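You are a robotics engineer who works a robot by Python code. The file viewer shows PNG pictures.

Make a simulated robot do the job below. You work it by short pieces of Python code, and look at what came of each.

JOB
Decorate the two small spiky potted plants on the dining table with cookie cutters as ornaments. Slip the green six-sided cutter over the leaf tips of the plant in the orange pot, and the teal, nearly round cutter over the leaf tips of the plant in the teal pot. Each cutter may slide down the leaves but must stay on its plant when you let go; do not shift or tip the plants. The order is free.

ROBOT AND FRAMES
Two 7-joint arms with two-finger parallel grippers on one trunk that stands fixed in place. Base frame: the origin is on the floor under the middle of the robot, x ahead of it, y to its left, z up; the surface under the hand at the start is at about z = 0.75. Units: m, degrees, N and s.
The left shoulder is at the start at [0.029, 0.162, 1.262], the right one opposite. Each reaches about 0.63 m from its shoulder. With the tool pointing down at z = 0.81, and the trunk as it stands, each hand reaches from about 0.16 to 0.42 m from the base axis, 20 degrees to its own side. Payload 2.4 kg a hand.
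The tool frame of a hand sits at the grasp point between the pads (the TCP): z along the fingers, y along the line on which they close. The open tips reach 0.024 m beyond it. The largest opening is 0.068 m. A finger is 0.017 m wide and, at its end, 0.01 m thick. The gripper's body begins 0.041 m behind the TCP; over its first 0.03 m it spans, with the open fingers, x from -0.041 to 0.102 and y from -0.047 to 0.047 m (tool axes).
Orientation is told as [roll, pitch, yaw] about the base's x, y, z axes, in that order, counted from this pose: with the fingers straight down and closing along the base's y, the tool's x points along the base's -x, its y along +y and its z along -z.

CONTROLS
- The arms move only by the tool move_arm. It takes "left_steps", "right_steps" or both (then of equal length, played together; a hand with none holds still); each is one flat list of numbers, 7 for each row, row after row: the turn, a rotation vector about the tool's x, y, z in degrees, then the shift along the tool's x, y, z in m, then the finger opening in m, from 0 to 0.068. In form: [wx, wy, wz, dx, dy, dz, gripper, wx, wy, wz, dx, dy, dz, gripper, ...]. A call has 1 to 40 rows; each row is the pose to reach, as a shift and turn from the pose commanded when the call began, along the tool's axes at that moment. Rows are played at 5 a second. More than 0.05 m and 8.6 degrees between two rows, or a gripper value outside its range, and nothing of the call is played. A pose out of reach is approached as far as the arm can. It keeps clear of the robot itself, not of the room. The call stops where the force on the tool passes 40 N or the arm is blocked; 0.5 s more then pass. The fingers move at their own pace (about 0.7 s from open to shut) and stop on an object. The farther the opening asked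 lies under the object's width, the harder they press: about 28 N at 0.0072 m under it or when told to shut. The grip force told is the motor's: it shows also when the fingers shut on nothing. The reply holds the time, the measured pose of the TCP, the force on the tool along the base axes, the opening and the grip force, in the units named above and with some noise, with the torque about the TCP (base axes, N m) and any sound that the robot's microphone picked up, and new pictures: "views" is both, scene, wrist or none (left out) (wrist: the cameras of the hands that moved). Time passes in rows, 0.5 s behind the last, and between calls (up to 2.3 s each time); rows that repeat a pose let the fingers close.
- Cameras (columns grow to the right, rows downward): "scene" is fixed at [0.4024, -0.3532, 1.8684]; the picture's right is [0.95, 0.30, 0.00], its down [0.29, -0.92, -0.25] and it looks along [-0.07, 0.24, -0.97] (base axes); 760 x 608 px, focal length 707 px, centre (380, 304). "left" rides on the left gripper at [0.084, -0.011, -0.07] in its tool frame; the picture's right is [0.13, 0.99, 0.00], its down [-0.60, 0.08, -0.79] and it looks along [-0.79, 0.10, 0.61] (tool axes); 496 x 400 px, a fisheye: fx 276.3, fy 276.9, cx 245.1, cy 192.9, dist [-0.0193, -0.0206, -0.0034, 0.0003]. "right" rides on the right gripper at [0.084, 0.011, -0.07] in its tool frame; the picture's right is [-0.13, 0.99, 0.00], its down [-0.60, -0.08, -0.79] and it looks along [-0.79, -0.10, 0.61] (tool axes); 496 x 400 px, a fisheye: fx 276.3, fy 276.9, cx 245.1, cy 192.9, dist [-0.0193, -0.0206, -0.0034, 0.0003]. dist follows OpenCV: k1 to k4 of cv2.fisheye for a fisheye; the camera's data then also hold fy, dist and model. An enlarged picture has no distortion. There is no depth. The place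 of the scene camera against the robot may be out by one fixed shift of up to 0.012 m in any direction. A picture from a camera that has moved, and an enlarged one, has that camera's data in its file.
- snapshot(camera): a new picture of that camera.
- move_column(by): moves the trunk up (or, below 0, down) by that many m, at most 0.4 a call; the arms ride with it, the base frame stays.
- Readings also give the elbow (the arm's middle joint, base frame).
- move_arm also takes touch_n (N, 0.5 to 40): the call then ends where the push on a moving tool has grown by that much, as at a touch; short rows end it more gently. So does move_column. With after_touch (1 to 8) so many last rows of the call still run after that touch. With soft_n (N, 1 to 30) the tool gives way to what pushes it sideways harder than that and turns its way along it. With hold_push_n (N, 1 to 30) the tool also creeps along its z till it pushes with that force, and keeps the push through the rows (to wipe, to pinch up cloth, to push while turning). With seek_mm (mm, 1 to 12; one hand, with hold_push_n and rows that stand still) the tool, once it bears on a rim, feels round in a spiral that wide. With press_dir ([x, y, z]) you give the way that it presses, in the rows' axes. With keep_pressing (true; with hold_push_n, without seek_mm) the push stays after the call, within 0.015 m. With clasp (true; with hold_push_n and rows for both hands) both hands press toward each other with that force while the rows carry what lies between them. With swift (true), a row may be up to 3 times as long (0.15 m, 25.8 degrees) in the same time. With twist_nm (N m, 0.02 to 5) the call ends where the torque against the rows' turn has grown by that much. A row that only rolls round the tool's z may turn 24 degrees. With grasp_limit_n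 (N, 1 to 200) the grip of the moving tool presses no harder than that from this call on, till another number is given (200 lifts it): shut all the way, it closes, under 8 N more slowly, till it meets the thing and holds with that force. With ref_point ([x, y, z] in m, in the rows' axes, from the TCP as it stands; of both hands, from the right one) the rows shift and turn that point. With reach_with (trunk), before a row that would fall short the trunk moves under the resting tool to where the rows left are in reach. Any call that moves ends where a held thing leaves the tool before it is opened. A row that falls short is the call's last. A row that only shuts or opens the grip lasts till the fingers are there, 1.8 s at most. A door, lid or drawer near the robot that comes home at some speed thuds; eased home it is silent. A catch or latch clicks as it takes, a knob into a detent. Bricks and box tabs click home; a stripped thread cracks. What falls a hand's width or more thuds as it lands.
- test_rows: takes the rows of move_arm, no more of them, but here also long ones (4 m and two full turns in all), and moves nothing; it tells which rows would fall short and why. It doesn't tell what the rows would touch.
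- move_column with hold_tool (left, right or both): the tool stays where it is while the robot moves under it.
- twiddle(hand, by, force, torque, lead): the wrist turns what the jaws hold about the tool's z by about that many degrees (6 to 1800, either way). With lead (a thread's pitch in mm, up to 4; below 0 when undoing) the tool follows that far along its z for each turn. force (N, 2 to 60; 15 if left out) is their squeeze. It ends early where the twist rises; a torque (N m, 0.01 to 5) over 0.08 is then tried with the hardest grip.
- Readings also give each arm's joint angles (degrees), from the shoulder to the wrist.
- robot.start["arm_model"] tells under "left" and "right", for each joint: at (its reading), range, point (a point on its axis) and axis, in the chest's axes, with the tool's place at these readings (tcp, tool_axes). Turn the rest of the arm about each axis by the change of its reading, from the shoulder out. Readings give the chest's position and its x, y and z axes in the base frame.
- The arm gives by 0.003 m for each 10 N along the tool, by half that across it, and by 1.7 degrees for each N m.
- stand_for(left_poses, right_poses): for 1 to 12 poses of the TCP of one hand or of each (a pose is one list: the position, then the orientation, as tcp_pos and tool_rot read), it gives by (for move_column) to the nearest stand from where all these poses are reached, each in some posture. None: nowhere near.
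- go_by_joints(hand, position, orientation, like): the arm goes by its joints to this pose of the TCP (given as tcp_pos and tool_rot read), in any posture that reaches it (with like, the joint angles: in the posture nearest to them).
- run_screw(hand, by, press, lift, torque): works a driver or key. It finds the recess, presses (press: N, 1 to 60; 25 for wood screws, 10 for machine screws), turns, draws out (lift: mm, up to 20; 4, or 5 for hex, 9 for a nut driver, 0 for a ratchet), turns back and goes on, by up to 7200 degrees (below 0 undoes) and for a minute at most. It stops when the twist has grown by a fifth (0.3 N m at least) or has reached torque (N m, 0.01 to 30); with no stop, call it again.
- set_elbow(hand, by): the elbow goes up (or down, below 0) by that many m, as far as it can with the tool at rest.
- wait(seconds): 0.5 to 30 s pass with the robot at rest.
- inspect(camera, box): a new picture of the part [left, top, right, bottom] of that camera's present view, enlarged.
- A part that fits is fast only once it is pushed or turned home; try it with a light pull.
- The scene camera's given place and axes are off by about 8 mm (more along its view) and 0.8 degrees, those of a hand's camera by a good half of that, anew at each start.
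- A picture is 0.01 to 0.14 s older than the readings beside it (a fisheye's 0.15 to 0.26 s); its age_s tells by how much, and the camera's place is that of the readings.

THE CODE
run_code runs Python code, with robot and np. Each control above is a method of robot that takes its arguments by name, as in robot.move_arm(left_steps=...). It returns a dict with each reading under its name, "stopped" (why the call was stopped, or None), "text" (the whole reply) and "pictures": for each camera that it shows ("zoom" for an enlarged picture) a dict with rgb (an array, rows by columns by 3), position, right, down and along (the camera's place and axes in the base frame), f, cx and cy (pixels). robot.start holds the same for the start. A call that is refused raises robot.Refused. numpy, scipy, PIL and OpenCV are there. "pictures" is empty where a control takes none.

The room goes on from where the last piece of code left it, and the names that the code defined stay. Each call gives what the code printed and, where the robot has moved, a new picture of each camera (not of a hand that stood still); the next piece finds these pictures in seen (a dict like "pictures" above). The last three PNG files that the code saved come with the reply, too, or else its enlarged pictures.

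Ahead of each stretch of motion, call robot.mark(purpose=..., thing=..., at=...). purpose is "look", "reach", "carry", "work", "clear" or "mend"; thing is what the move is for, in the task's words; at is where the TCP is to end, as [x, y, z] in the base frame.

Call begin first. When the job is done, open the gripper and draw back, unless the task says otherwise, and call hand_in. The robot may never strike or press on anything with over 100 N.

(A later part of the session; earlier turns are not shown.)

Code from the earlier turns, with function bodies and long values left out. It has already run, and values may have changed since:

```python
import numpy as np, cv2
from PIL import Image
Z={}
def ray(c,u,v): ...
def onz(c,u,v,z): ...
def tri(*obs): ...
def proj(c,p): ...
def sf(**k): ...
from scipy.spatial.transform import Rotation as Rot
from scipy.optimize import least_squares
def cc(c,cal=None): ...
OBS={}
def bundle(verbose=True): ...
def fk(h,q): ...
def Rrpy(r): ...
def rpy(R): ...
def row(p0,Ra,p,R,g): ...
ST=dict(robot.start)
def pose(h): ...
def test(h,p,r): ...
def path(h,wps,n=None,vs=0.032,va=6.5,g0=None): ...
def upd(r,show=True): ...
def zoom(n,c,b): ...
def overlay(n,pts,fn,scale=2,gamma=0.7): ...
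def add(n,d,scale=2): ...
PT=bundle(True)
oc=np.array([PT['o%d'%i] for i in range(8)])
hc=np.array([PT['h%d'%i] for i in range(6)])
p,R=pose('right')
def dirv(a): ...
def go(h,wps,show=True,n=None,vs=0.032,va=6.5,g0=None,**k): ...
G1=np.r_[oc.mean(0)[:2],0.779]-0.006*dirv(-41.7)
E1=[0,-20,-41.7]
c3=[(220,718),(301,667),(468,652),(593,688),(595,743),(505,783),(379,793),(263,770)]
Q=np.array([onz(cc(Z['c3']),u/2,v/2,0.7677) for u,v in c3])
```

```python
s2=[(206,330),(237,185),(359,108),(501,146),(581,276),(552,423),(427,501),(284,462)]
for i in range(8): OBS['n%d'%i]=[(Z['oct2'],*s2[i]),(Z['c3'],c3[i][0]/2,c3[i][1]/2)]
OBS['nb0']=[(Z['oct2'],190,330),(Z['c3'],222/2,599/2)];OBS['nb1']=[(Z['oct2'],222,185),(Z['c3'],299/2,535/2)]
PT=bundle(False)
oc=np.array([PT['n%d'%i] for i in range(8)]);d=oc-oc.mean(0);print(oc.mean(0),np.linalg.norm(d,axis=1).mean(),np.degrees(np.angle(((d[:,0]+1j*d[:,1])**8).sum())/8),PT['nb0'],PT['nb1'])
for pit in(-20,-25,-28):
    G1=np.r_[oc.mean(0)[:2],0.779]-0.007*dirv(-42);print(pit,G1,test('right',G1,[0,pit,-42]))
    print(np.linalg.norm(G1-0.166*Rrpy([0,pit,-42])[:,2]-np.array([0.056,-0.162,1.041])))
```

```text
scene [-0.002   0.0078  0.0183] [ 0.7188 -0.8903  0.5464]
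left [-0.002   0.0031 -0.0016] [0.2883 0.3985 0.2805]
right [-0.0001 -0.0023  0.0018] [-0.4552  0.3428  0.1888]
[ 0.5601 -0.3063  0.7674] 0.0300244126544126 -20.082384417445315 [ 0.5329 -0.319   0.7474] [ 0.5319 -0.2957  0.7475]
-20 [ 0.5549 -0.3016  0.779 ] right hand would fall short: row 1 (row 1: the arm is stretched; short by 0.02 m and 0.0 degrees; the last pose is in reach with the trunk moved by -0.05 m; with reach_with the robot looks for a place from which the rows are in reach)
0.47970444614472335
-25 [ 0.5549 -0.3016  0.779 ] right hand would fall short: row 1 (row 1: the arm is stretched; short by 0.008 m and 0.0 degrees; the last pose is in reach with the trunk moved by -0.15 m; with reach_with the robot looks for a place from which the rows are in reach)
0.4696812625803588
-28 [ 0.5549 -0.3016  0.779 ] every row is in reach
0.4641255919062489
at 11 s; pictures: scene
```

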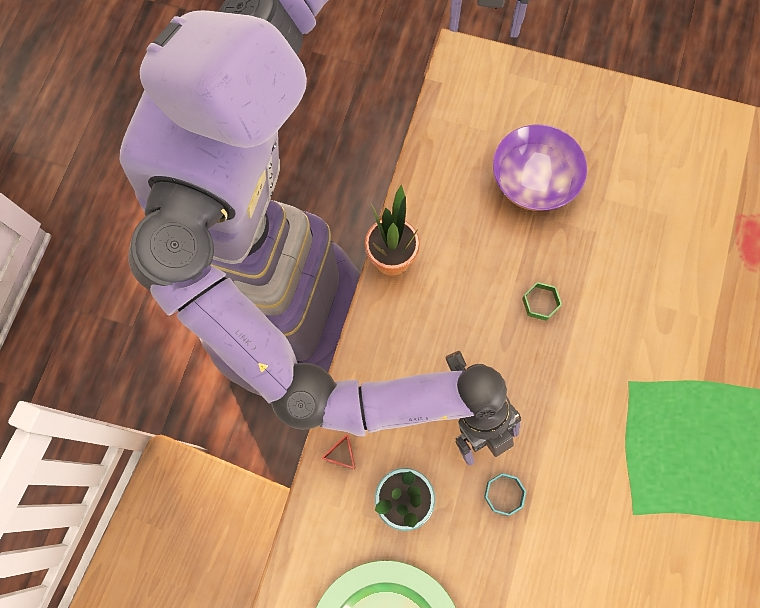

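```python
E1=[0,-24,-42.3];G1=np.r_[0.5598,-0.3060,0.778]-0.007*dirv(E1[2])
robot.mark(purpose='reach',thing='teal, nearly round cutter',at=[float(a) for a in G1])
upd(robot.move_column(by=-0.09,hold_tool='right'))
go('right',[(G1+[0,0,0.028],E1,0.068)])
zoom('c4','right',[150,60,340,200]);overlay('c4',{k:v for k,v in PT.items() if k[0]=='n'},'a.png')
```

```text
time: 12.7
left_tcp_pos: [0.3443, 0.2498, 0.9786]
left_tool_rot: [-0.1, -14.9, -80.1]
left_force: [0.5, 0.6, -0.1]
left_ft_torque: [-0.01, 0.01, 0.04]
left_gripper_width: 0.068
left_gripper_force: 0.0
left_joint angles: [125.1, 66.7, -72.0, 95.8, 117.0, -115.7, -38.1]
left_elbow: [0.1791, 0.373, 0.9989]
right_tcp_pos: [0.5124, -0.2399, 0.8062]
right_tool_rot: [0.1, -20.1, -41.7]
right_force: [1.2, -1.1, 0.7]
right_ft_torque: [0.0, -0.03, -0.03]
right_gripper_width: 0.0682
right_gripper_force: 0.1
right_joint angles: [86.9, 38.4, -59.2, 76.0, 52.9, -99.9, 68.8]
right_elbow: [0.2678, -0.2931, 0.9095]
trunk travel left (down, up): [-0.165, 0.684]
chest position: [0.0587, 0.0006, 0.9522]
chest axes: [[0.9757, -0.0001, -0.219], [0.0, 1.0, -0.0005], [0.219, 0.0005, 0.9757]]
time: 14.3
left_tcp_pos: [0.3446, 0.2497, 0.9781]
left_tool_rot: [-0.2, -14.9, -80.1]
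left_force: [0.5, -0.9, -0.1]
left_ft_torque: [0.0, -0.01, 0.02]
left_gripper_width: 0.068
left_gripper_force: 0.1
left_joint angles: [125.0, 66.7, -72.0, 95.9, 117.0, -115.6, -38.1]
left_elbow: [0.1791, 0.373, 0.9989]
right_tcp_pos: [0.5567, -0.3017, 0.8051]
right_tool_rot: [-0.5, -23.9, -41.9]
right_force: [-0.2, -0.3, 0.3]
right_ft_torque: [-0.01, -0.01, 0.0]
right_gripper_width: 0.0682
right_gripper_force: 0.1
right_joint angles: [91.8, 33.8, -60.1, 50.1, 48.2, -87.6, 52.0]
right_elbow: [0.284, -0.2761, 0.9203]
right joints allow a turn about the tool's z of: [130.0, -230.0]
trunk travel left (down, up): [-0.165, 0.684]
chest position: [0.0589, 0.0005, 0.9521]
chest axes: [[0.9757, -0.0001, -0.2193], [0.0, 1.0, -0.0004], [0.2193, 0.0004, 0.9757]]
at 14 s; pictures: scene, right, left, a.png
```

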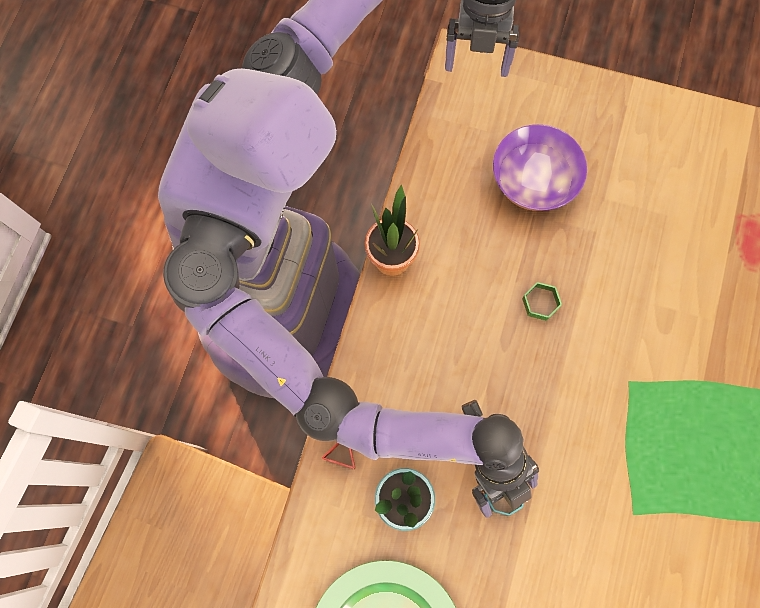

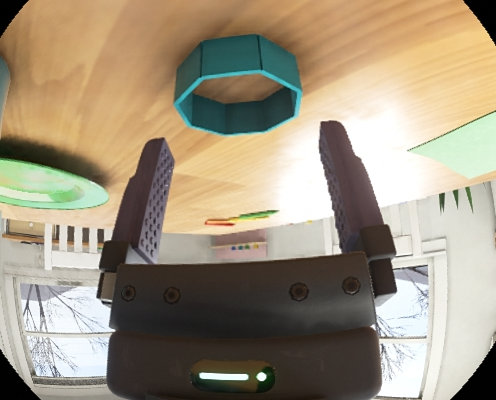

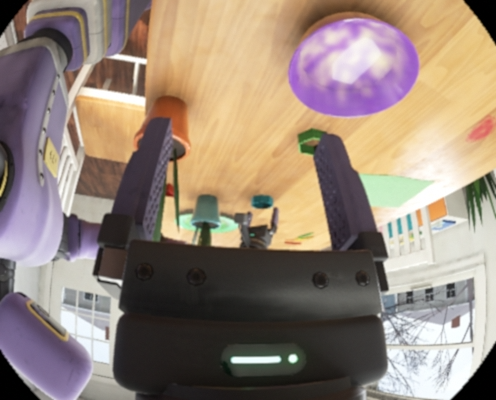

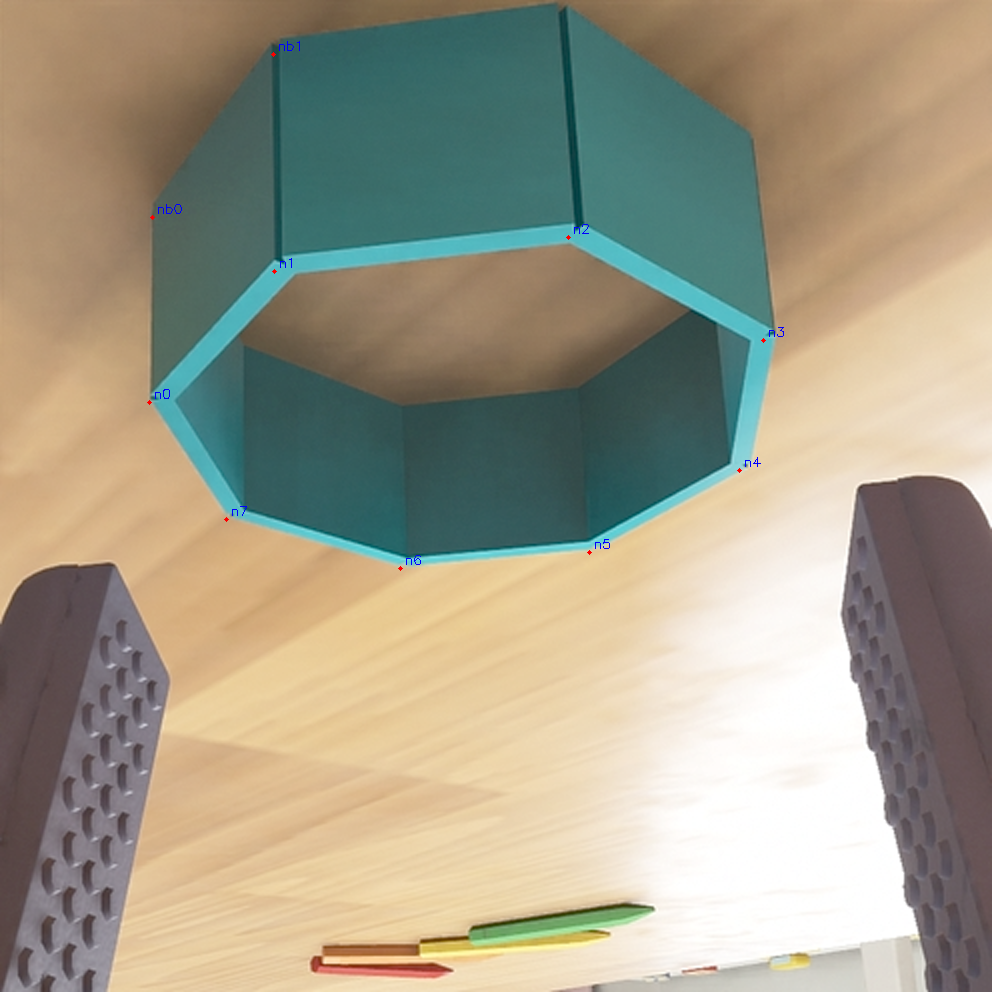

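```python
add('c4',dict(n0=(151,400),n1=(279,261),n2=(578,226),n3=(774,334),n4=(750,468),n5=(597,550),n6=(404,568),n7=(229,518),nb0=(153,206),nb1=(276,45)))
robot.mark(purpose='reach',thing='teal, nearly round cutter',at=[float(a) for a in G1])
r=go('right',[(G1,E1,0.068)],n=5,touch_n=5)
if r and not r['stopped']:
    upd(robot.move_arm(right_steps=[0,0,0,0,0,0,0.0],grasp_limit_n=12))
zoom('c5','right',[150,60,340,200]);overlay('c5',{k:v for k,v in PT.items() if k[0]=='n'},'a.png')
```

```text
time: 15.9
left_tcp_pos: [0.3446, 0.2496, 0.9781]
left_tool_rot: [-0.1, -14.9, -80.1]
left_force: [-0.8, -0.4, 0.3]
left_ft_torque: [0.02, 0.01, 0.01]
left_gripper_width: 0.068
left_gripper_force: 0.0
left_joint angles: [125.0, 66.7, -72.0, 95.9, 117.0, -115.6, -38.1]
left_elbow: [0.1791, 0.373, 0.9989]
right_tcp_pos: [0.5544, -0.2998, 0.7778]
right_tool_rot: [0.3, -24.4, -42.8]
right_force: [-0.3, -0.1, 0.1]
right_ft_torque: [-0.03, 0.0, 0.01]
right_gripper_width: 0.0682
right_gripper_force: 0.2
right_joint angles: [87.1, 35.0, -59.8, 53.0, 47.2, -84.3, 55.0]
right_elbow: [0.2754, -0.2835, 0.9077]
right joints allow a turn about the tool's z of: [150.0, -230.0]
trunk travel left (down, up): [-0.165, 0.684]
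chest position: [0.0589, 0.0004, 0.9521]
chest axes: [[0.9757, -0.0001, -0.2192], [0.0, 1.0, -0.0003], [0.2192, 0.0003, 0.9757]]
time: 17.4
left_tcp_pos: [0.347, 0.2489, 0.9784]
left_tool_rot: [-0.1, -14.9, -80.1]
left_force: [-0.1, -0.3, 0.0]
left_mean force: [0.04, -0.08, 0.07]
left_ft_torque: [-0.01, 0.01, -0.01]
left_gripper_width: 0.068
left_gripper_force: 0.0
left_joint angles: [125.0, 66.7, -72.0, 95.9, 117.0, -115.6, -38.2]
left_elbow: [0.1791, 0.373, 0.9989]
right_tcp_pos: [0.5547, -0.2994, 0.7777]
right_tool_rot: [0.0, -23.9, -42.3]
right_force: [-0.1, -0.7, -0.1]
right_mean force: [-0.18, -0.14, -0.15]
right_ft_torque: [-0.05, -0.01, 0.0]
right_gripper_width: 0.0551
right_gripper_force: 11.0
right_joint angles: [87.3, 34.6, -59.7, 52.2, 47.4, -84.4, 54.2]
right_elbow: [0.277, -0.2791, 0.9116]
right joints allow a turn about the tool's z of: [150.0, -230.0]
trunk travel left (down, up): [-0.165, 0.684]
chest position: [0.0588, 0.0005, 0.9521]
chest axes: [[0.9757, -0.0001, -0.2192], [0.0, 1.0, -0.0004], [0.2192, 0.0004, 0.9757]]
at 17 s; pictures: scene, right, a.png
```

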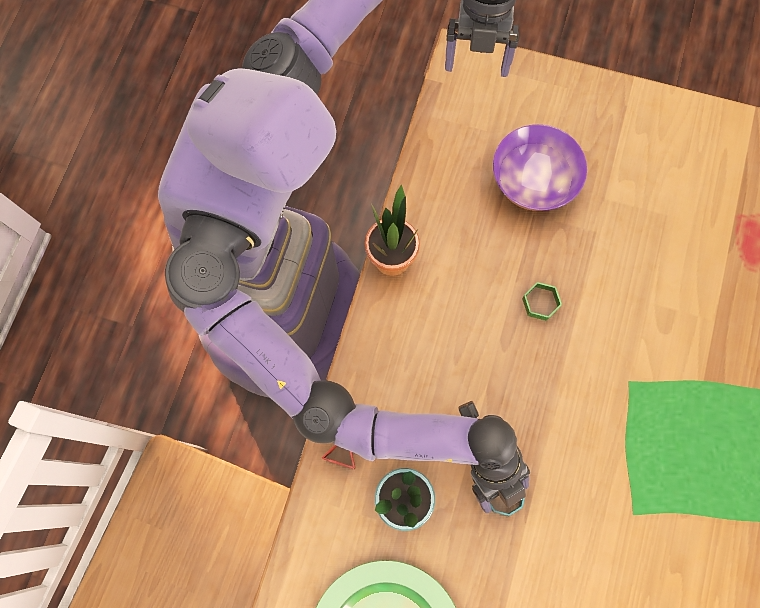

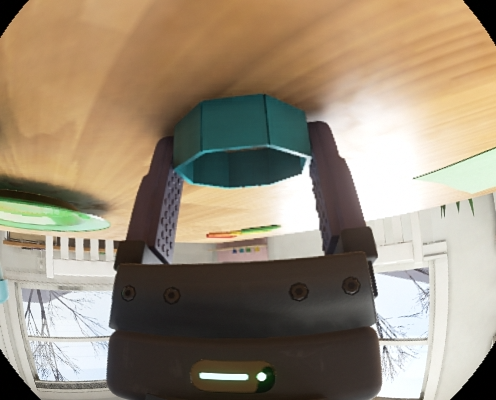

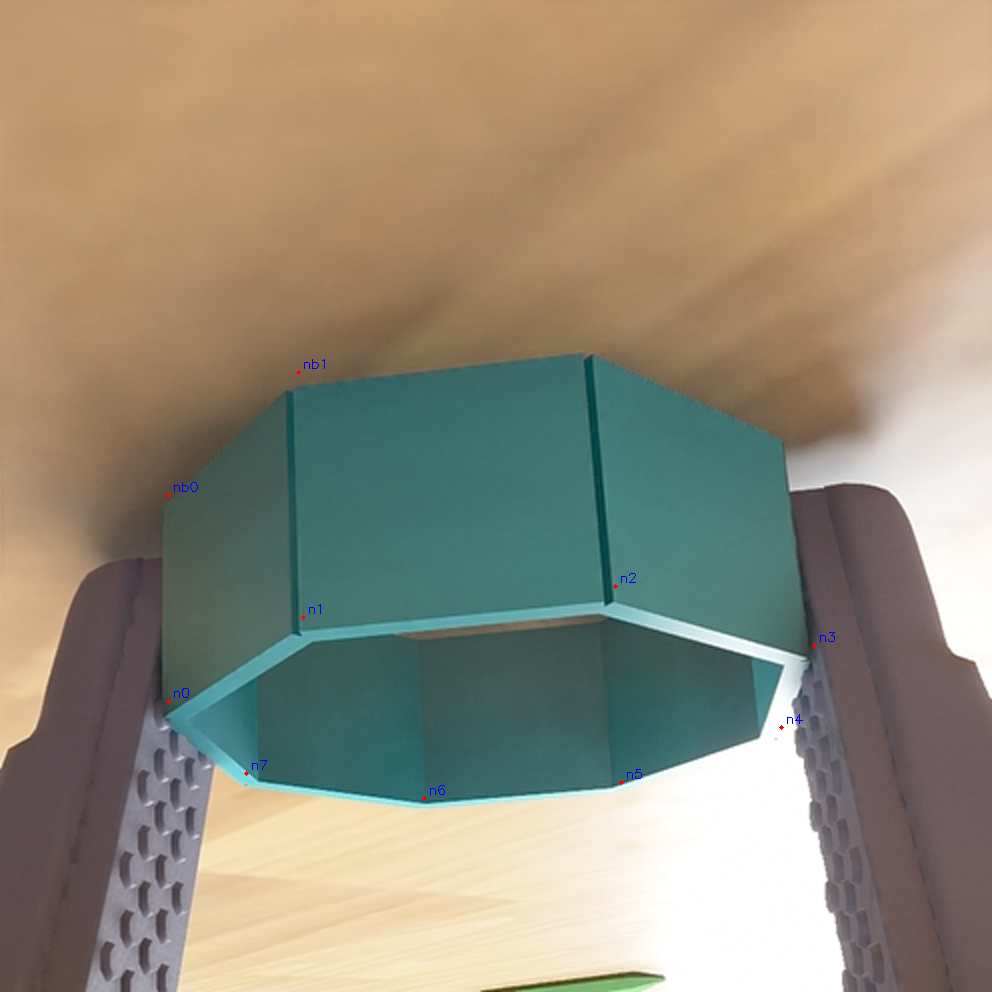

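```python
def ringpts(x,k,rad=0.0299,hh=0.02):
    a=2*np.pi*np.arange(k)/k
    top=np.c_[rad*np.cos(a),-rad*np.sin(a),np.full(k,hh)];bot=top*[1,1,0]
    return np.r_[top,bot]@Rot.from_euler('xyz',x[3:],degrees=True).as_matrix().T+x[:3]
def fitring(obs,k,x0):
    def f(x):
        P=ringpts(x,k);r=[]
        for c,i,u,v in obs:
            o,d=ray(c,u,v);r.append(np.cross(P[i]-o,d)*1000)
        return np.concatenate(r)
    s=least_squares(f,x0,x_scale=[.001]*3+[1]*3);return s.x,np.abs(s.fun).max()
c=cc(Z['c5'])
C5={0:(164,714),1:(297,634),2:(607,603),3:(808,660),6:(424,807),5:(618,792),7:(246,785),8:(164,507),9:(290,392),10:(588,356),11:(783,442)}
x,e=fitring([(c,i,u/2,v/2) for i,(u,v) in C5.items()],8,np.array([.56,-.306,.748,0,0,-155]));print(x,e)
p,R=pose('right');OFF=R.T@(x[:3]-p);print(OFF,x[:3]-p, R.T@(Z['c5']['position']-p))
E2=[0,-24,-17];T1=np.array([0.4205,-0.3555,0.954])-Rrpy(E2)@OFF;print(T1)
robot.mark(purpose='carry',thing='teal, nearly round cutter',at=[float(a) for a in T1-[0,0,0.06]])
go('right',[([0.552,-0.300,0.86],[0,-24,-40],0.0),([0.515,-0.312,0.972],[0,-24,-31],0.0),(T1,E2,0.0)],vs=0.03)
zoom('t5','right',[130,0,350,200]);overlay('t5',{k:v for k,v in PT.items() if k[0]=='T'},'a.png')
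```

```text
[   0.5599   -0.3065    0.7486   -0.3492    0.1402 -154.7737] 0.2919436199121834
[ 0.0039 -0.0018  0.0301] [ 0.0052 -0.0071 -0.0291] [ 0.0837  0.009  -0.0694]
[ 0.4127 -0.3512  0.9831]
time: 21.4
left_tcp_pos: [0.3462, 0.2486, 0.9783]
left_tool_rot: [-0.1, -14.9, -80.1]
left_force: [0.3, 1.1, -0.2]
left_ft_torque: [-0.01, 0.03, 0.03]
left_gripper_width: 0.068
left_gripper_force: 0.1
left_joint angles: [125.2, 66.3, -72.0, 95.4, 117.0, -115.9, -38.2]
left_elbow: [0.1795, 0.37, 1.0015]
right_tcp_pos: [0.412, -0.3541, 0.9826]
right_tool_rot: [0.3, -24.2, -17.3]
right_force: [0.2, -0.3, -0.4]
right_ft_torque: [-0.05, -0.04, 0.01]
right_gripper_width: 0.0551
right_gripper_force: 10.6
right_joint angles: [116.6, 67.1, -61.5, 87.0, 78.1, -111.6, 31.7]
right_elbow: [0.1789, -0.3741, 0.9873]
right joints allow a turn about the tool's z of: [140.0, -200.0]
trunk travel left (down, up): [-0.165, 0.684]
chest position: [0.0584, -0.001, 0.9511]
chest axes: [[0.9755, 0.0, -0.2199], [0.0, 1.0, 0.0003], [0.2199, -0.0003, 0.9755]]
at 21 s; pictures: scene, right, a.png
```

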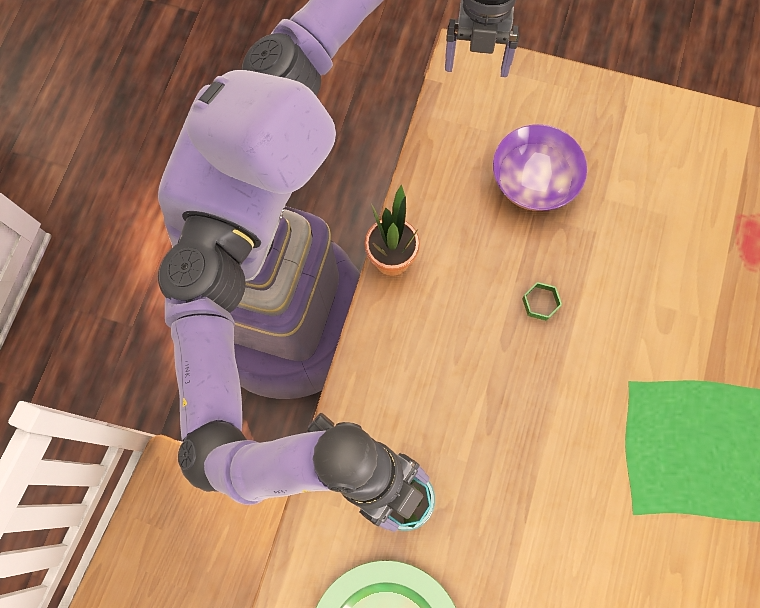

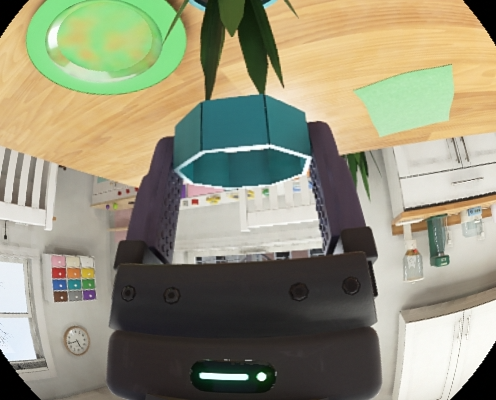

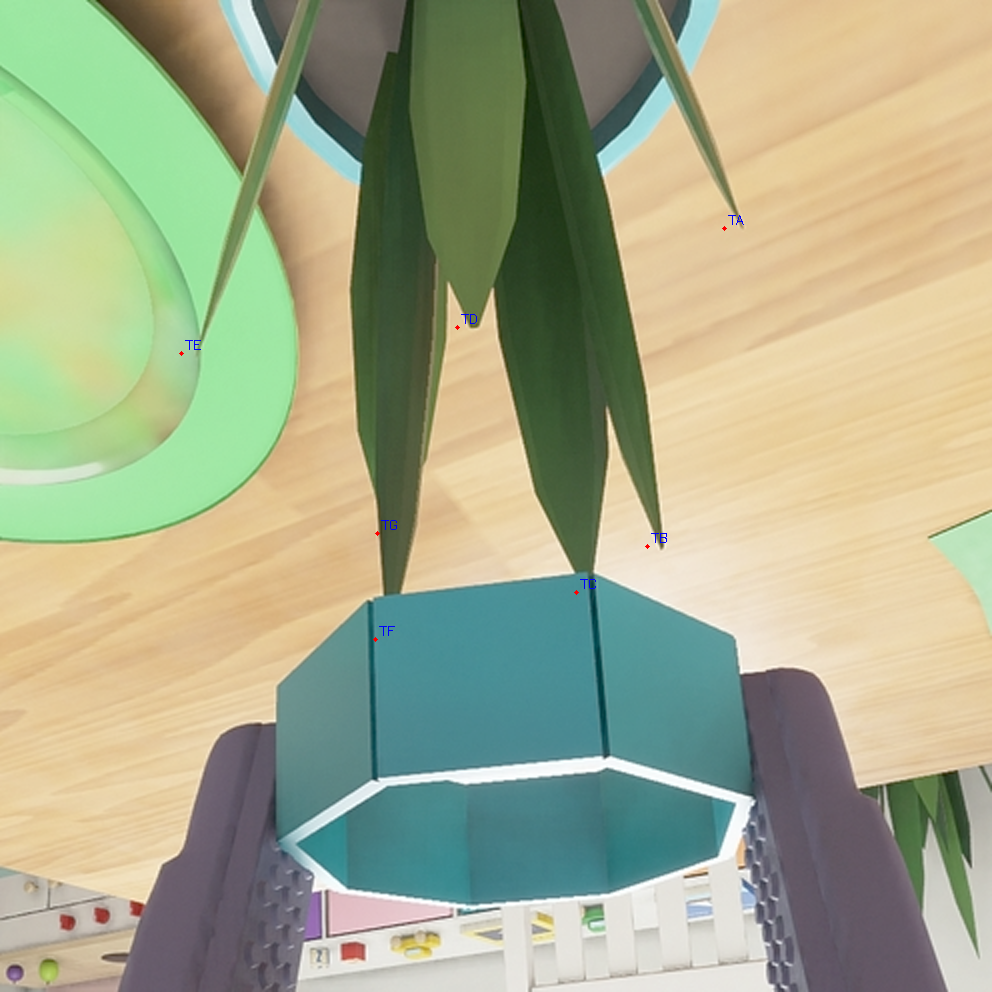

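```python
def shiftfit(n,d,scale=2):
    c=cc(Z[n])
    def f(x): 
        r=[x/0.002]
        for k,(u,v) in d.items():
            o,dd=ray(c,u/scale,v/scale);r.append(np.cross(PT[k]-o-x,dd)/0.0003)
        return np.concatenate(r)
    s=least_squares(f,np.zeros(3));c['position']=c['position']+s.x;print('shift',s.x,np.abs(s.fun[3:]).max()*0.3);return c
c=shiftfit('t5',dict(TA=(743,228),TB=(662,549),TD=(475,327),TE=(198,356)))
T5={0:(279,843),1:(377,781),2:(606,757),3:(754,799),8:(277,687),9:(371,601),10:(591,574),11:(735,637)}
x,e=fitring([(c,i,u/2,v/2) for i,(u,v) in T5.items()],8,np.array([.42,-.356,.954,0,0,-130]));print(x,e)
zoom('s5','scene',[365,460,455,545]);overlay('s5',dict({str(i):p for i,p in enumerate(ringpts(x,8)[:8])},**{k:v for k,v in PT.items() if k[0]=='T'}),'a.png',1.5)
```

```text
shift [-0.0004 -0.0021 -0.0008] 0.12823733224149453
[   0.4189   -0.3579    0.954    -0.4926    0.004  -130.0532] 0.10662222084976275
at 21 s; pictures: a.png
```

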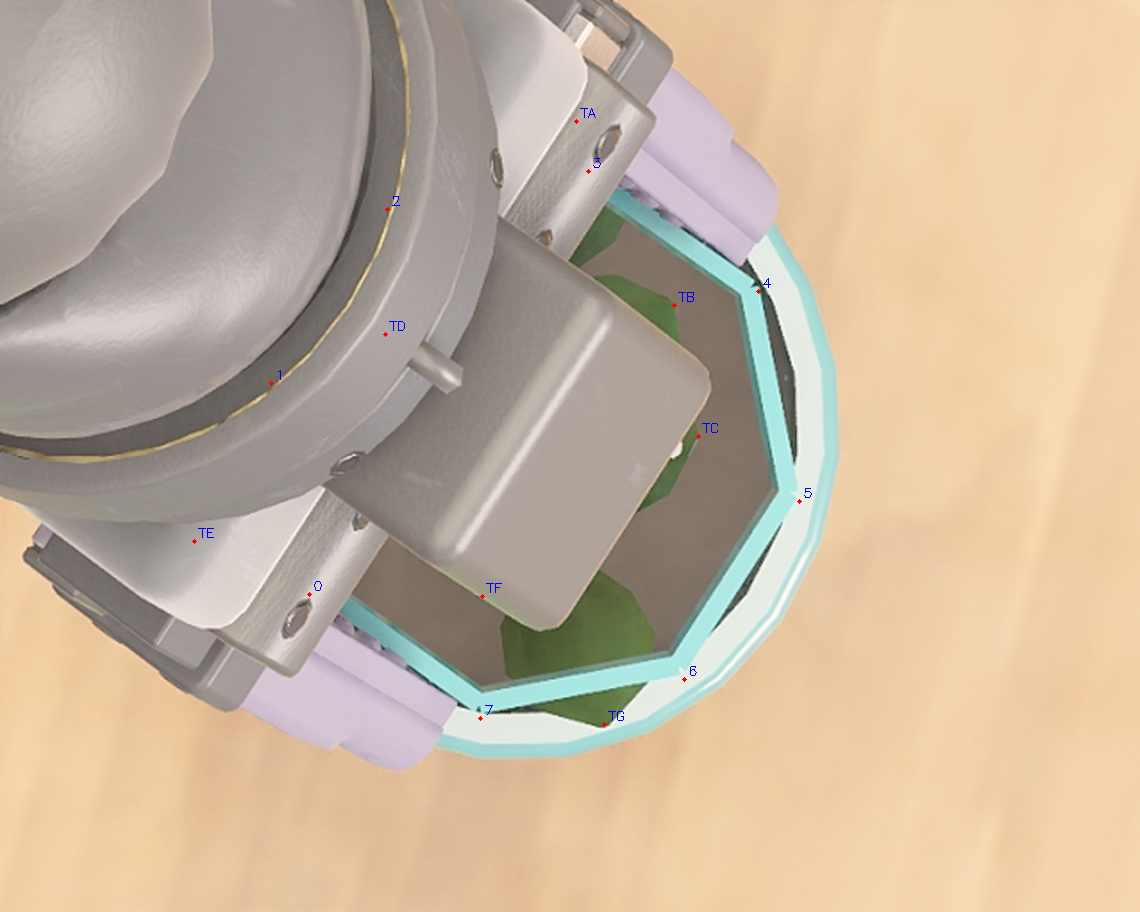

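```python
p,R=pose('right');E=ST['right_tool_rot'];d=np.array([0.001,0.002,0])
robot.mark(purpose='carry',thing='teal, nearly round cutter',at=[float(a) for a in p+d-[0,0,0.061]])
r=go('right',[(p+d-[0,0,0.008],E,0.0),(p+d-[0,0,0.061],E,0.0)],n=11,touch_n=2)
zoom('t6','right',[130,20,350,260]);overlay('t6',{k:v for k,v in PT.items() if k[0]=='T'},'a.png')
zoom('s6','scene',[365,460,455,545]);overlay('s6',{k:v for k,v in PT.items() if k[0]=='T'},'b.png',1)
```

```text
time: 24.5
left_tcp_pos: [0.3461, 0.2485, 0.9783]
left_tool_rot: [-0.1, -14.9, -80.1]
left_force: [0.7, 0.5, 0.7]
left_ft_torque: [0.01, -0.02, 0.02]
left_gripper_width: 0.068
left_gripper_force: 0.1
left_joint angles: [125.2, 66.3, -72.0, 95.4, 116.9, -115.9, -38.2]
left_elbow: [0.1795, 0.37, 1.0015]
right_tcp_pos: [0.4116, -0.349, 0.9201]
right_tool_rot: [0.4, -24.2, -17.4]
right_force: [-0.5, 0.3, -0.2]
right_ft_torque: [0.02, 0.0, 0.06]
right_gripper_width: 0.0551
right_gripper_force: 10.7
right_joint angles: [105.3, 75.0, -62.9, 98.5, 79.4, -100.2, 36.9]
right_elbow: [0.1554, -0.3872, 0.9622]
right joints allow a turn about the tool's z of: [130.0, -200.0]
trunk travel left (down, up): [-0.165, 0.684]
chest position: [0.0582, -0.001, 0.9511]
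chest axes: [[0.9756, 0.0001, -0.2197], [0.0, 1.0, 0.0003], [0.2197, -0.0003, 0.9756]]
at 24 s; pictures: scene, right, a.png, b.png
```

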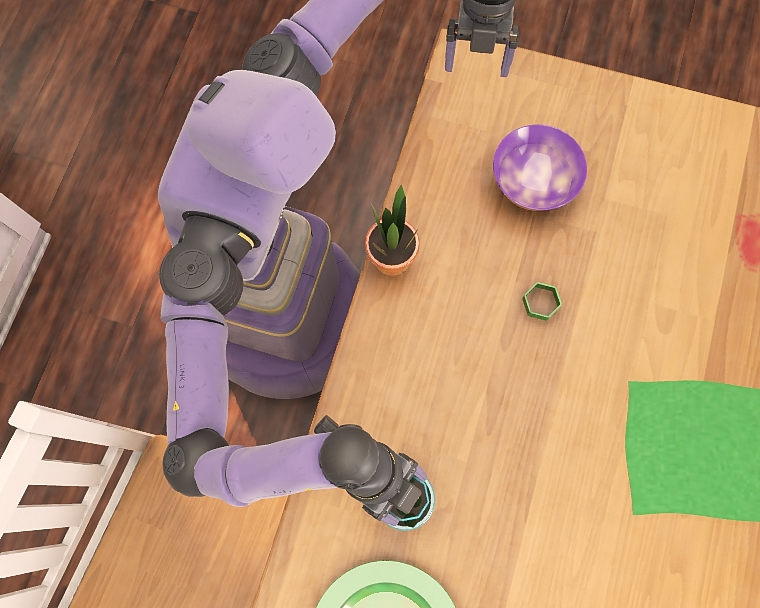

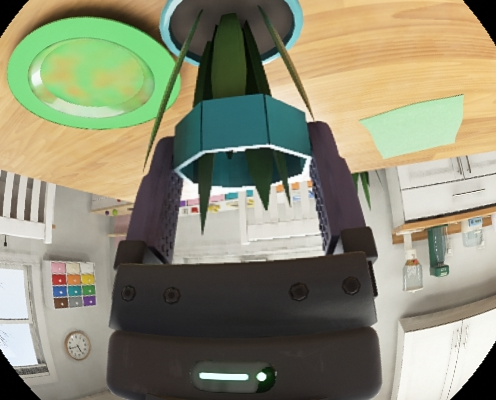

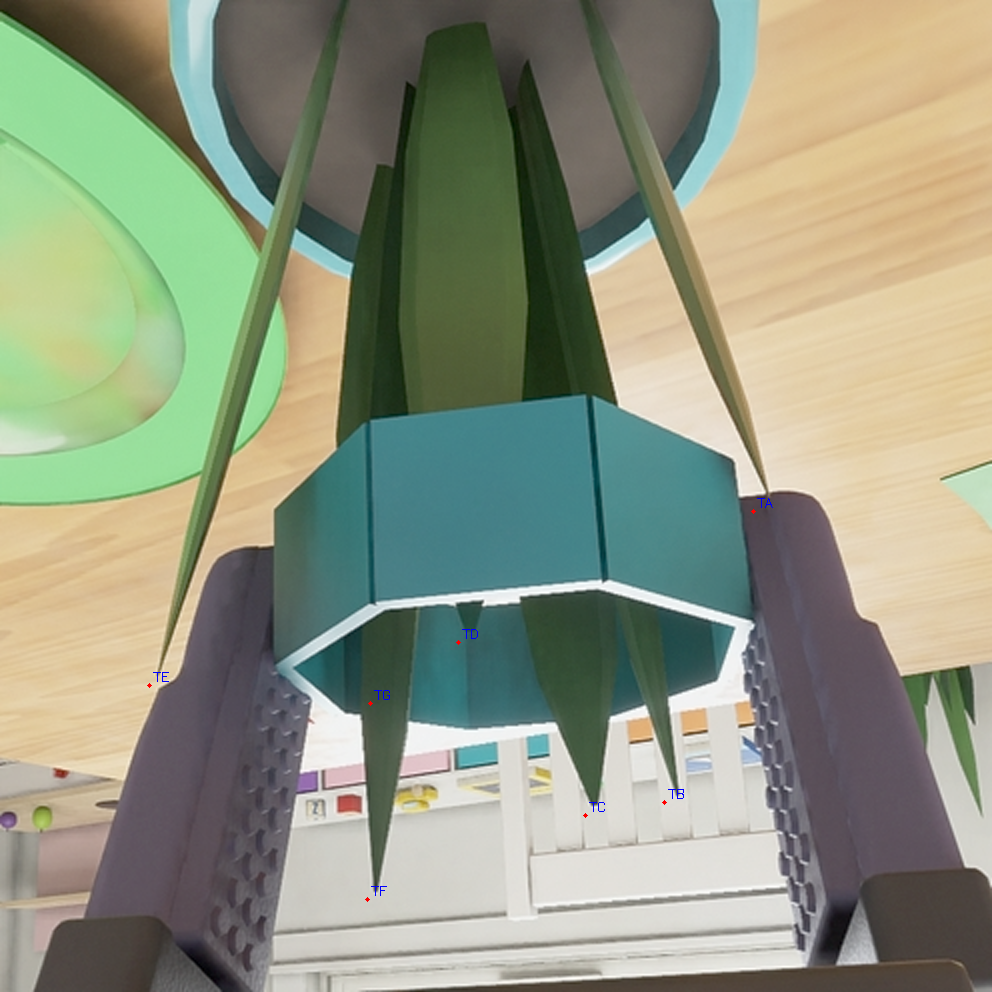

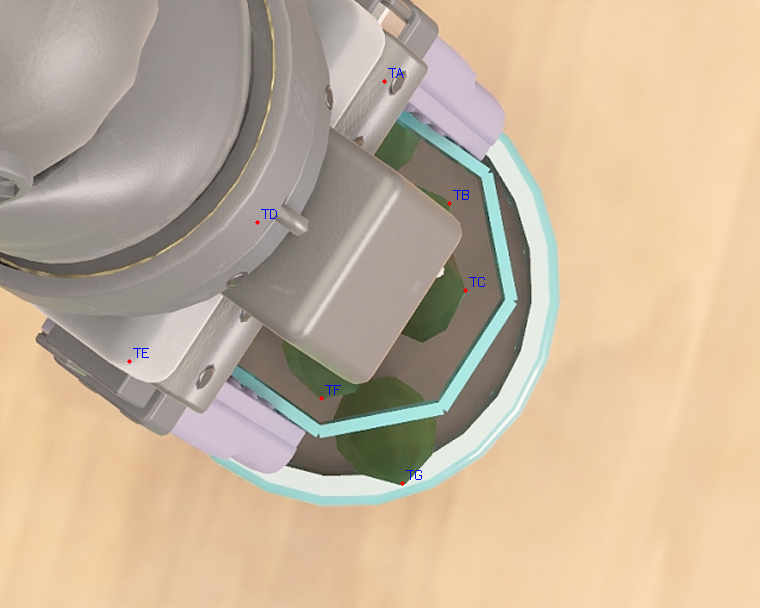

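```python
p,R=pose('right');E=ST['right_tool_rot']
E3=[0,-24,61.5];G2=np.array([0.5420,-0.0015,0.778])-0.007*dirv(61.5)-0.001*dirv(151.5)
robot.mark(purpose='clear',thing='teal, nearly round cutter',at=[float(a) for a in p+[0,0,0.07]])
r=upd(robot.move_arm(right_steps=[0,0,0,0,0,0,0.068]),False);print([l for l in r['text'].split('\n') if not l.startswith(('left','chest','trunk'))])
r=go('right',[(p+[0,0,0.07],E,0.068)],n=5,show=False);print(r['stopped'],r['right_tcp_pos'],r['right_force'])
zoom('t7','right',[130,0,350,150])
zoom('chk','scene',[345,175,575,335])
```

```text
['time: 25.0', 'right_tcp_pos: [0.4109, -0.3516, 0.921]', 'right_tool_rot: [0.2, -24.2, -17.3]', 'right_force: [0.1, -0.8, 0.3]', 'right_mean force: [0.05, -0.21, -0.15]', 'right_ft_torque: [0.02, 0.0, 0.0]', 'right_gripper_width: 0.068', 'right_gripper_force: 0.1', 'right_joint angles: [105.3, 74.9, -62.8, 98.2, 79.3, -100.3, 36.6]', 'right_elbow: [0.1593, -0.3845, 0.9668]', "right joints allow a turn about the tool's z of: [130.0, -200.0]"]
None [0.4123, -0.3485, 0.9916] [-0.4, -0.1, -0.2]
at 26 s; pictures: scene, right, 181_zoom.png, 182_zoom.png
```

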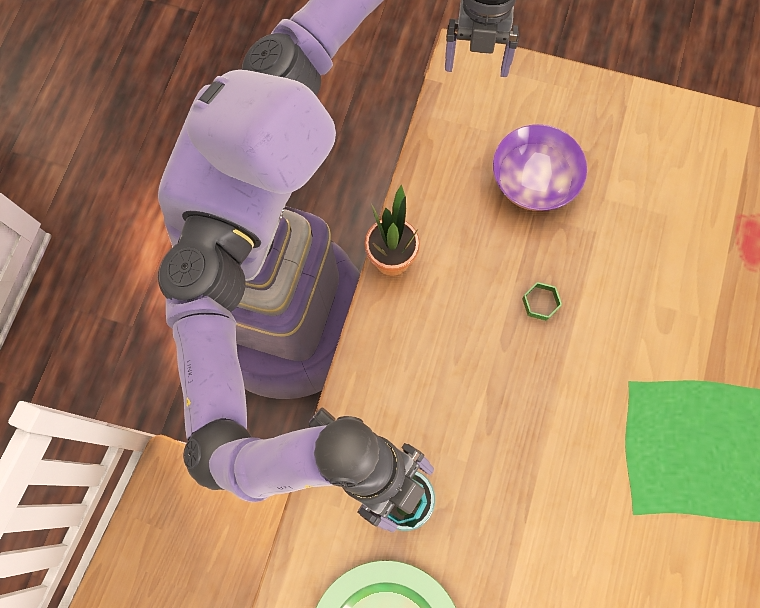

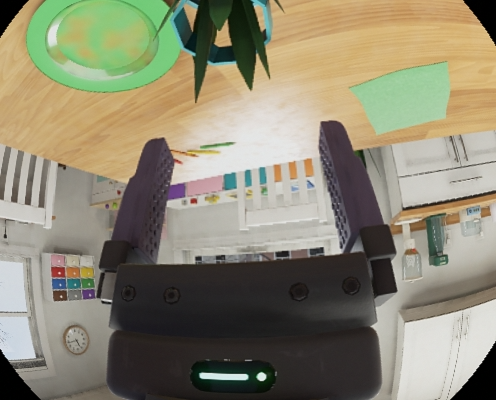

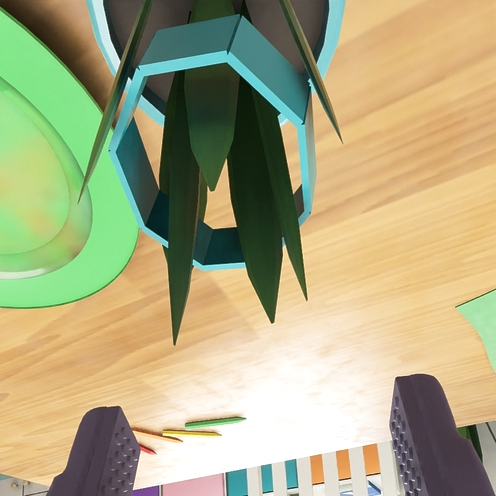

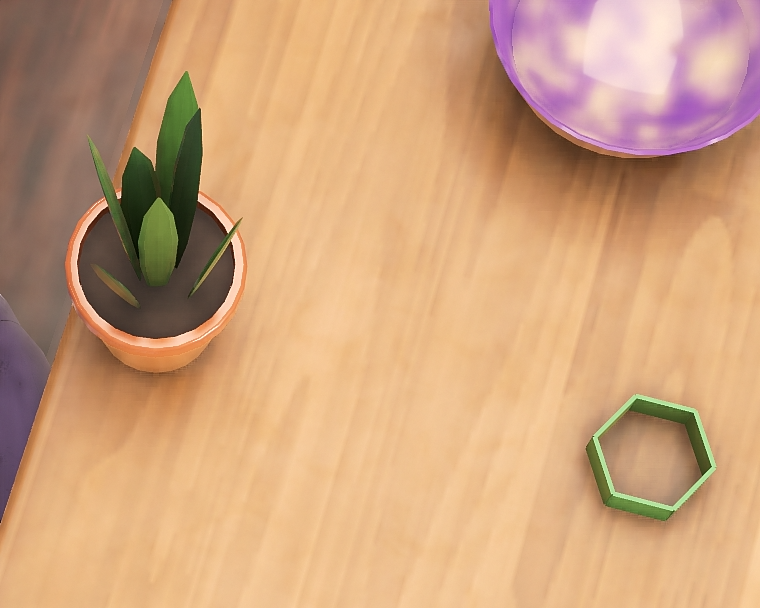

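```python
robot.mark(purpose='reach',thing='green six-sided cutter',at=[float(a) for a in G2])
r=go('right',[([0.475,-0.19,0.975],[0,-24,22],0.068),([0.530,-0.035,0.87],[0,-24,55],0.068),(G2+[0,0,0.028],E3,0.068)])
zoom('h4','right',[150,30,340,200]);overlay('h4',{k:v for k,v in PT.items() if k[0]=='h'},'a.png')
zoom('chk2','scene',[360,455,450,545]);overlay('chk2',{k:v for k,v in PT.items() if k[0] in 'T'},'c.png',scale=1)
```

```text
time: 31.2
left_tcp_pos: [0.3449, 0.2487, 0.9771]
left_tool_rot: [-0.2, -14.9, -80.1]
left_force: [0.1, 0.1, 0.6]
left_ft_torque: [-0.02, 0.04, 0.01]
left_gripper_width: 0.068
left_gripper_force: 0.1
left_joint angles: [125.1, 66.5, -72.0, 95.9, 117.0, -115.7, -38.0]
left_elbow: [0.1787, 0.3717, 1.002]
right_tcp_pos: [0.5391, -0.0075, 0.8075]
right_tool_rot: [-0.2, -24.4, 61.6]
right_force: [0.2, -0.2, -0.1]
right_ft_torque: [0.03, -0.01, -0.01]
right_gripper_width: 0.068
right_gripper_force: 0.1
right_joint angles: [95.6, 10.5, -69.5, 50.7, 82.2, -77.6, -24.4]
right_elbow: [0.3087, -0.1818, 0.9274]
right joints allow a turn about the tool's z of: [200.0, -140.0]
trunk travel left (down, up): [-0.165, 0.684]
chest position: [0.0582, 0.0013, 0.9521]
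chest axes: [[0.9756, -0.0003, -0.2196], [0.0, 1.0, -0.0014], [0.2196, 0.0014, 0.9756]]
at 31 s; pictures: scene, right, a.png, c.png
```

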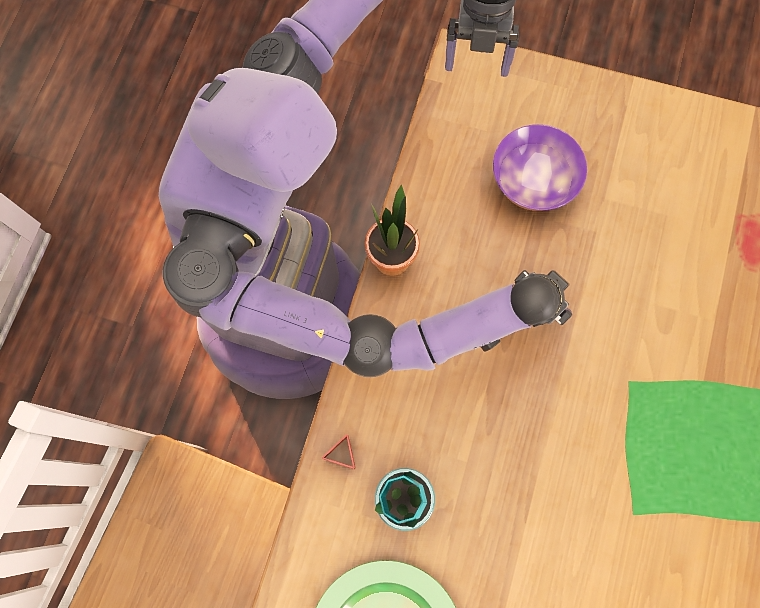

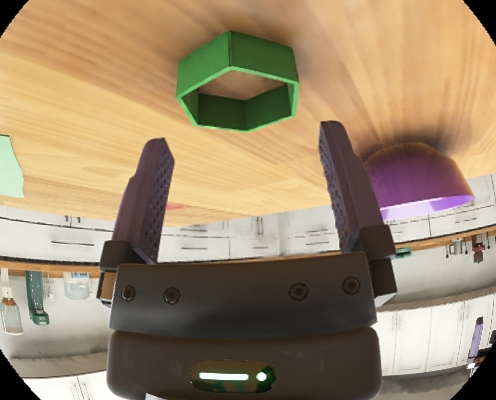

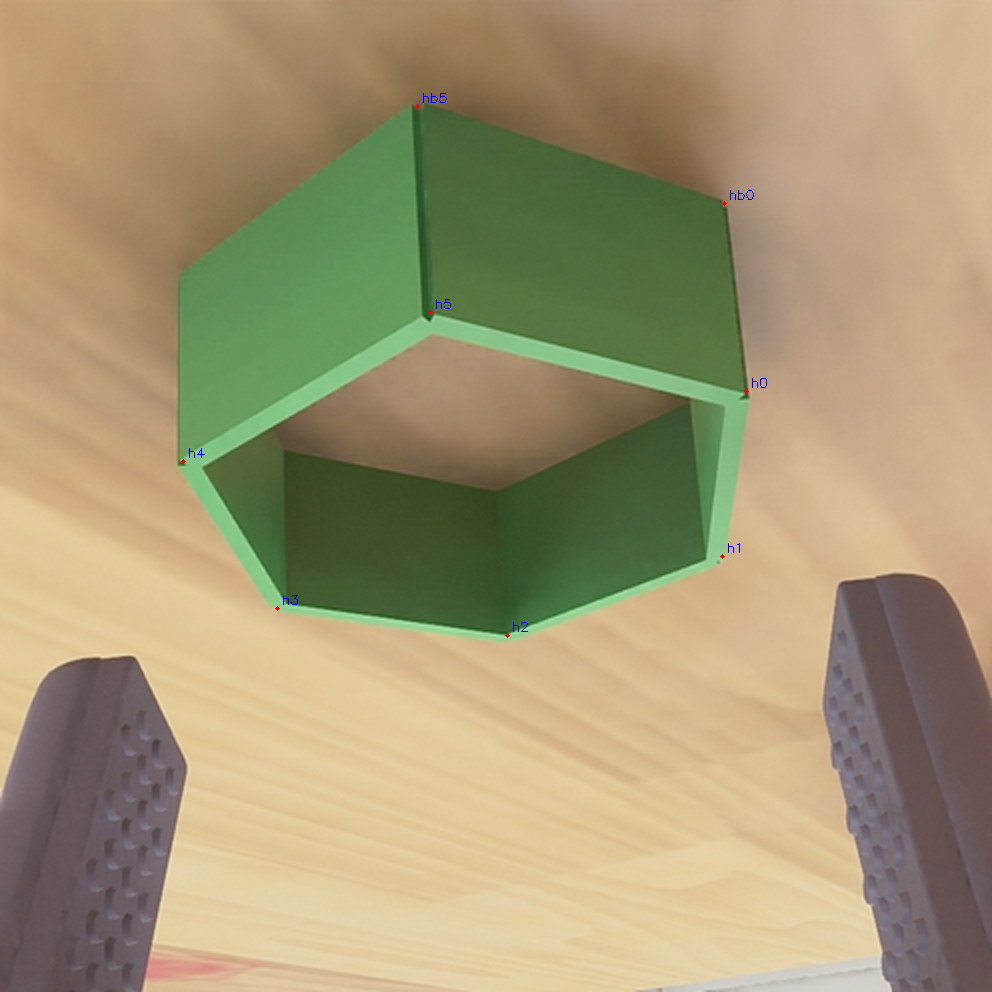

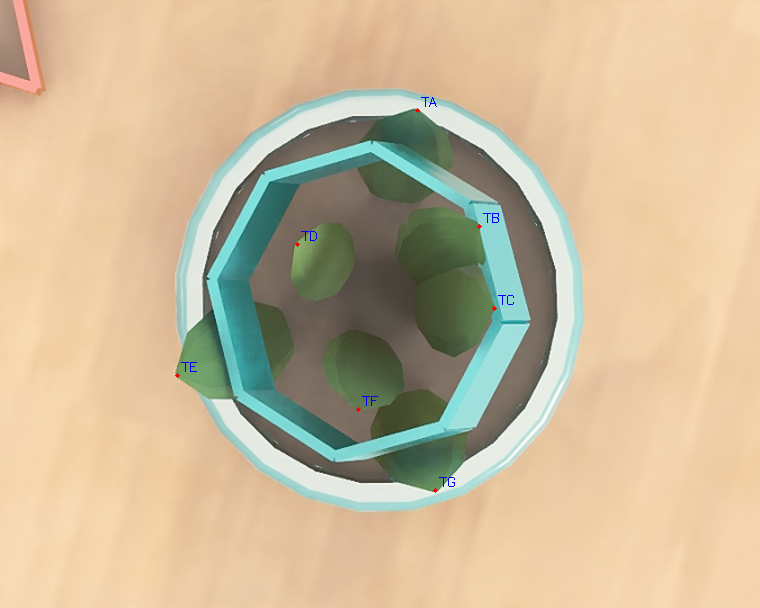

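```python
robot.mark(purpose='reach',thing='green six-sided cutter',at=[float(a) for a in G2])
r=go('right',[(G2,E3,0.064)],n=5,touch_n=5,show=False,g0=0.068)
if r and not r['stopped']:
    upd(robot.move_arm(right_steps=[0,0,0,0,0,0,0.0],grasp_limit_n=12))
else: print(r and r['text'])
zoom('h5','right',[150,60,340,200]);overlay('h5',{k:v for k,v in PT.items() if k[0]=='h'},'a.png')
zoom('po3','scene',[368,180,412,240]);overlay('po3',{},'b.png',1.5)
```

```text
time: 34.2
left_tcp_pos: [0.3449, 0.2488, 0.977]
left_tool_rot: [-0.2, -14.9, -80.1]
left_force: [0.0, -0.1, 0.4]
left_mean force: [-0.25, 0.15, -0.18]
left_ft_torque: [0.03, 0.0, 0.0]
left_gripper_width: 0.068
left_gripper_force: 0.1
left_joint angles: [125.0, 66.5, -72.0, 95.8, 117.0, -115.7, -38.0]
left_elbow: [0.1787, 0.3717, 1.002]
right_tcp_pos: [0.5403, -0.006, 0.7796]
right_tool_rot: [0.1, -23.9, 61.5]
right_force: [0.7, -0.2, 2.9]
right_mean force: [0.18, -0.29, 0.86]
right_ft_torque: [0.04, -0.06, -0.04]
right_gripper_width: 0.0517
right_gripper_force: 11.3
right_joint angles: [92.3, 9.6, -70.0, 48.7, 80.8, -74.9, -26.2]
right_elbow: [0.31, -0.1781, 0.9155]
right joints allow a turn about the tool's z of: [200.0, -140.0]
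trunk travel left (down, up): [-0.165, 0.684]
chest position: [0.058, 0.0013, 0.9521]
chest axes: [[0.9756, -0.0004, -0.2194], [0.0, 1.0, -0.0015], [0.2194, 0.0015, 0.9756]]
at 34 s; pictures: scene, right, a.png, b.png
```

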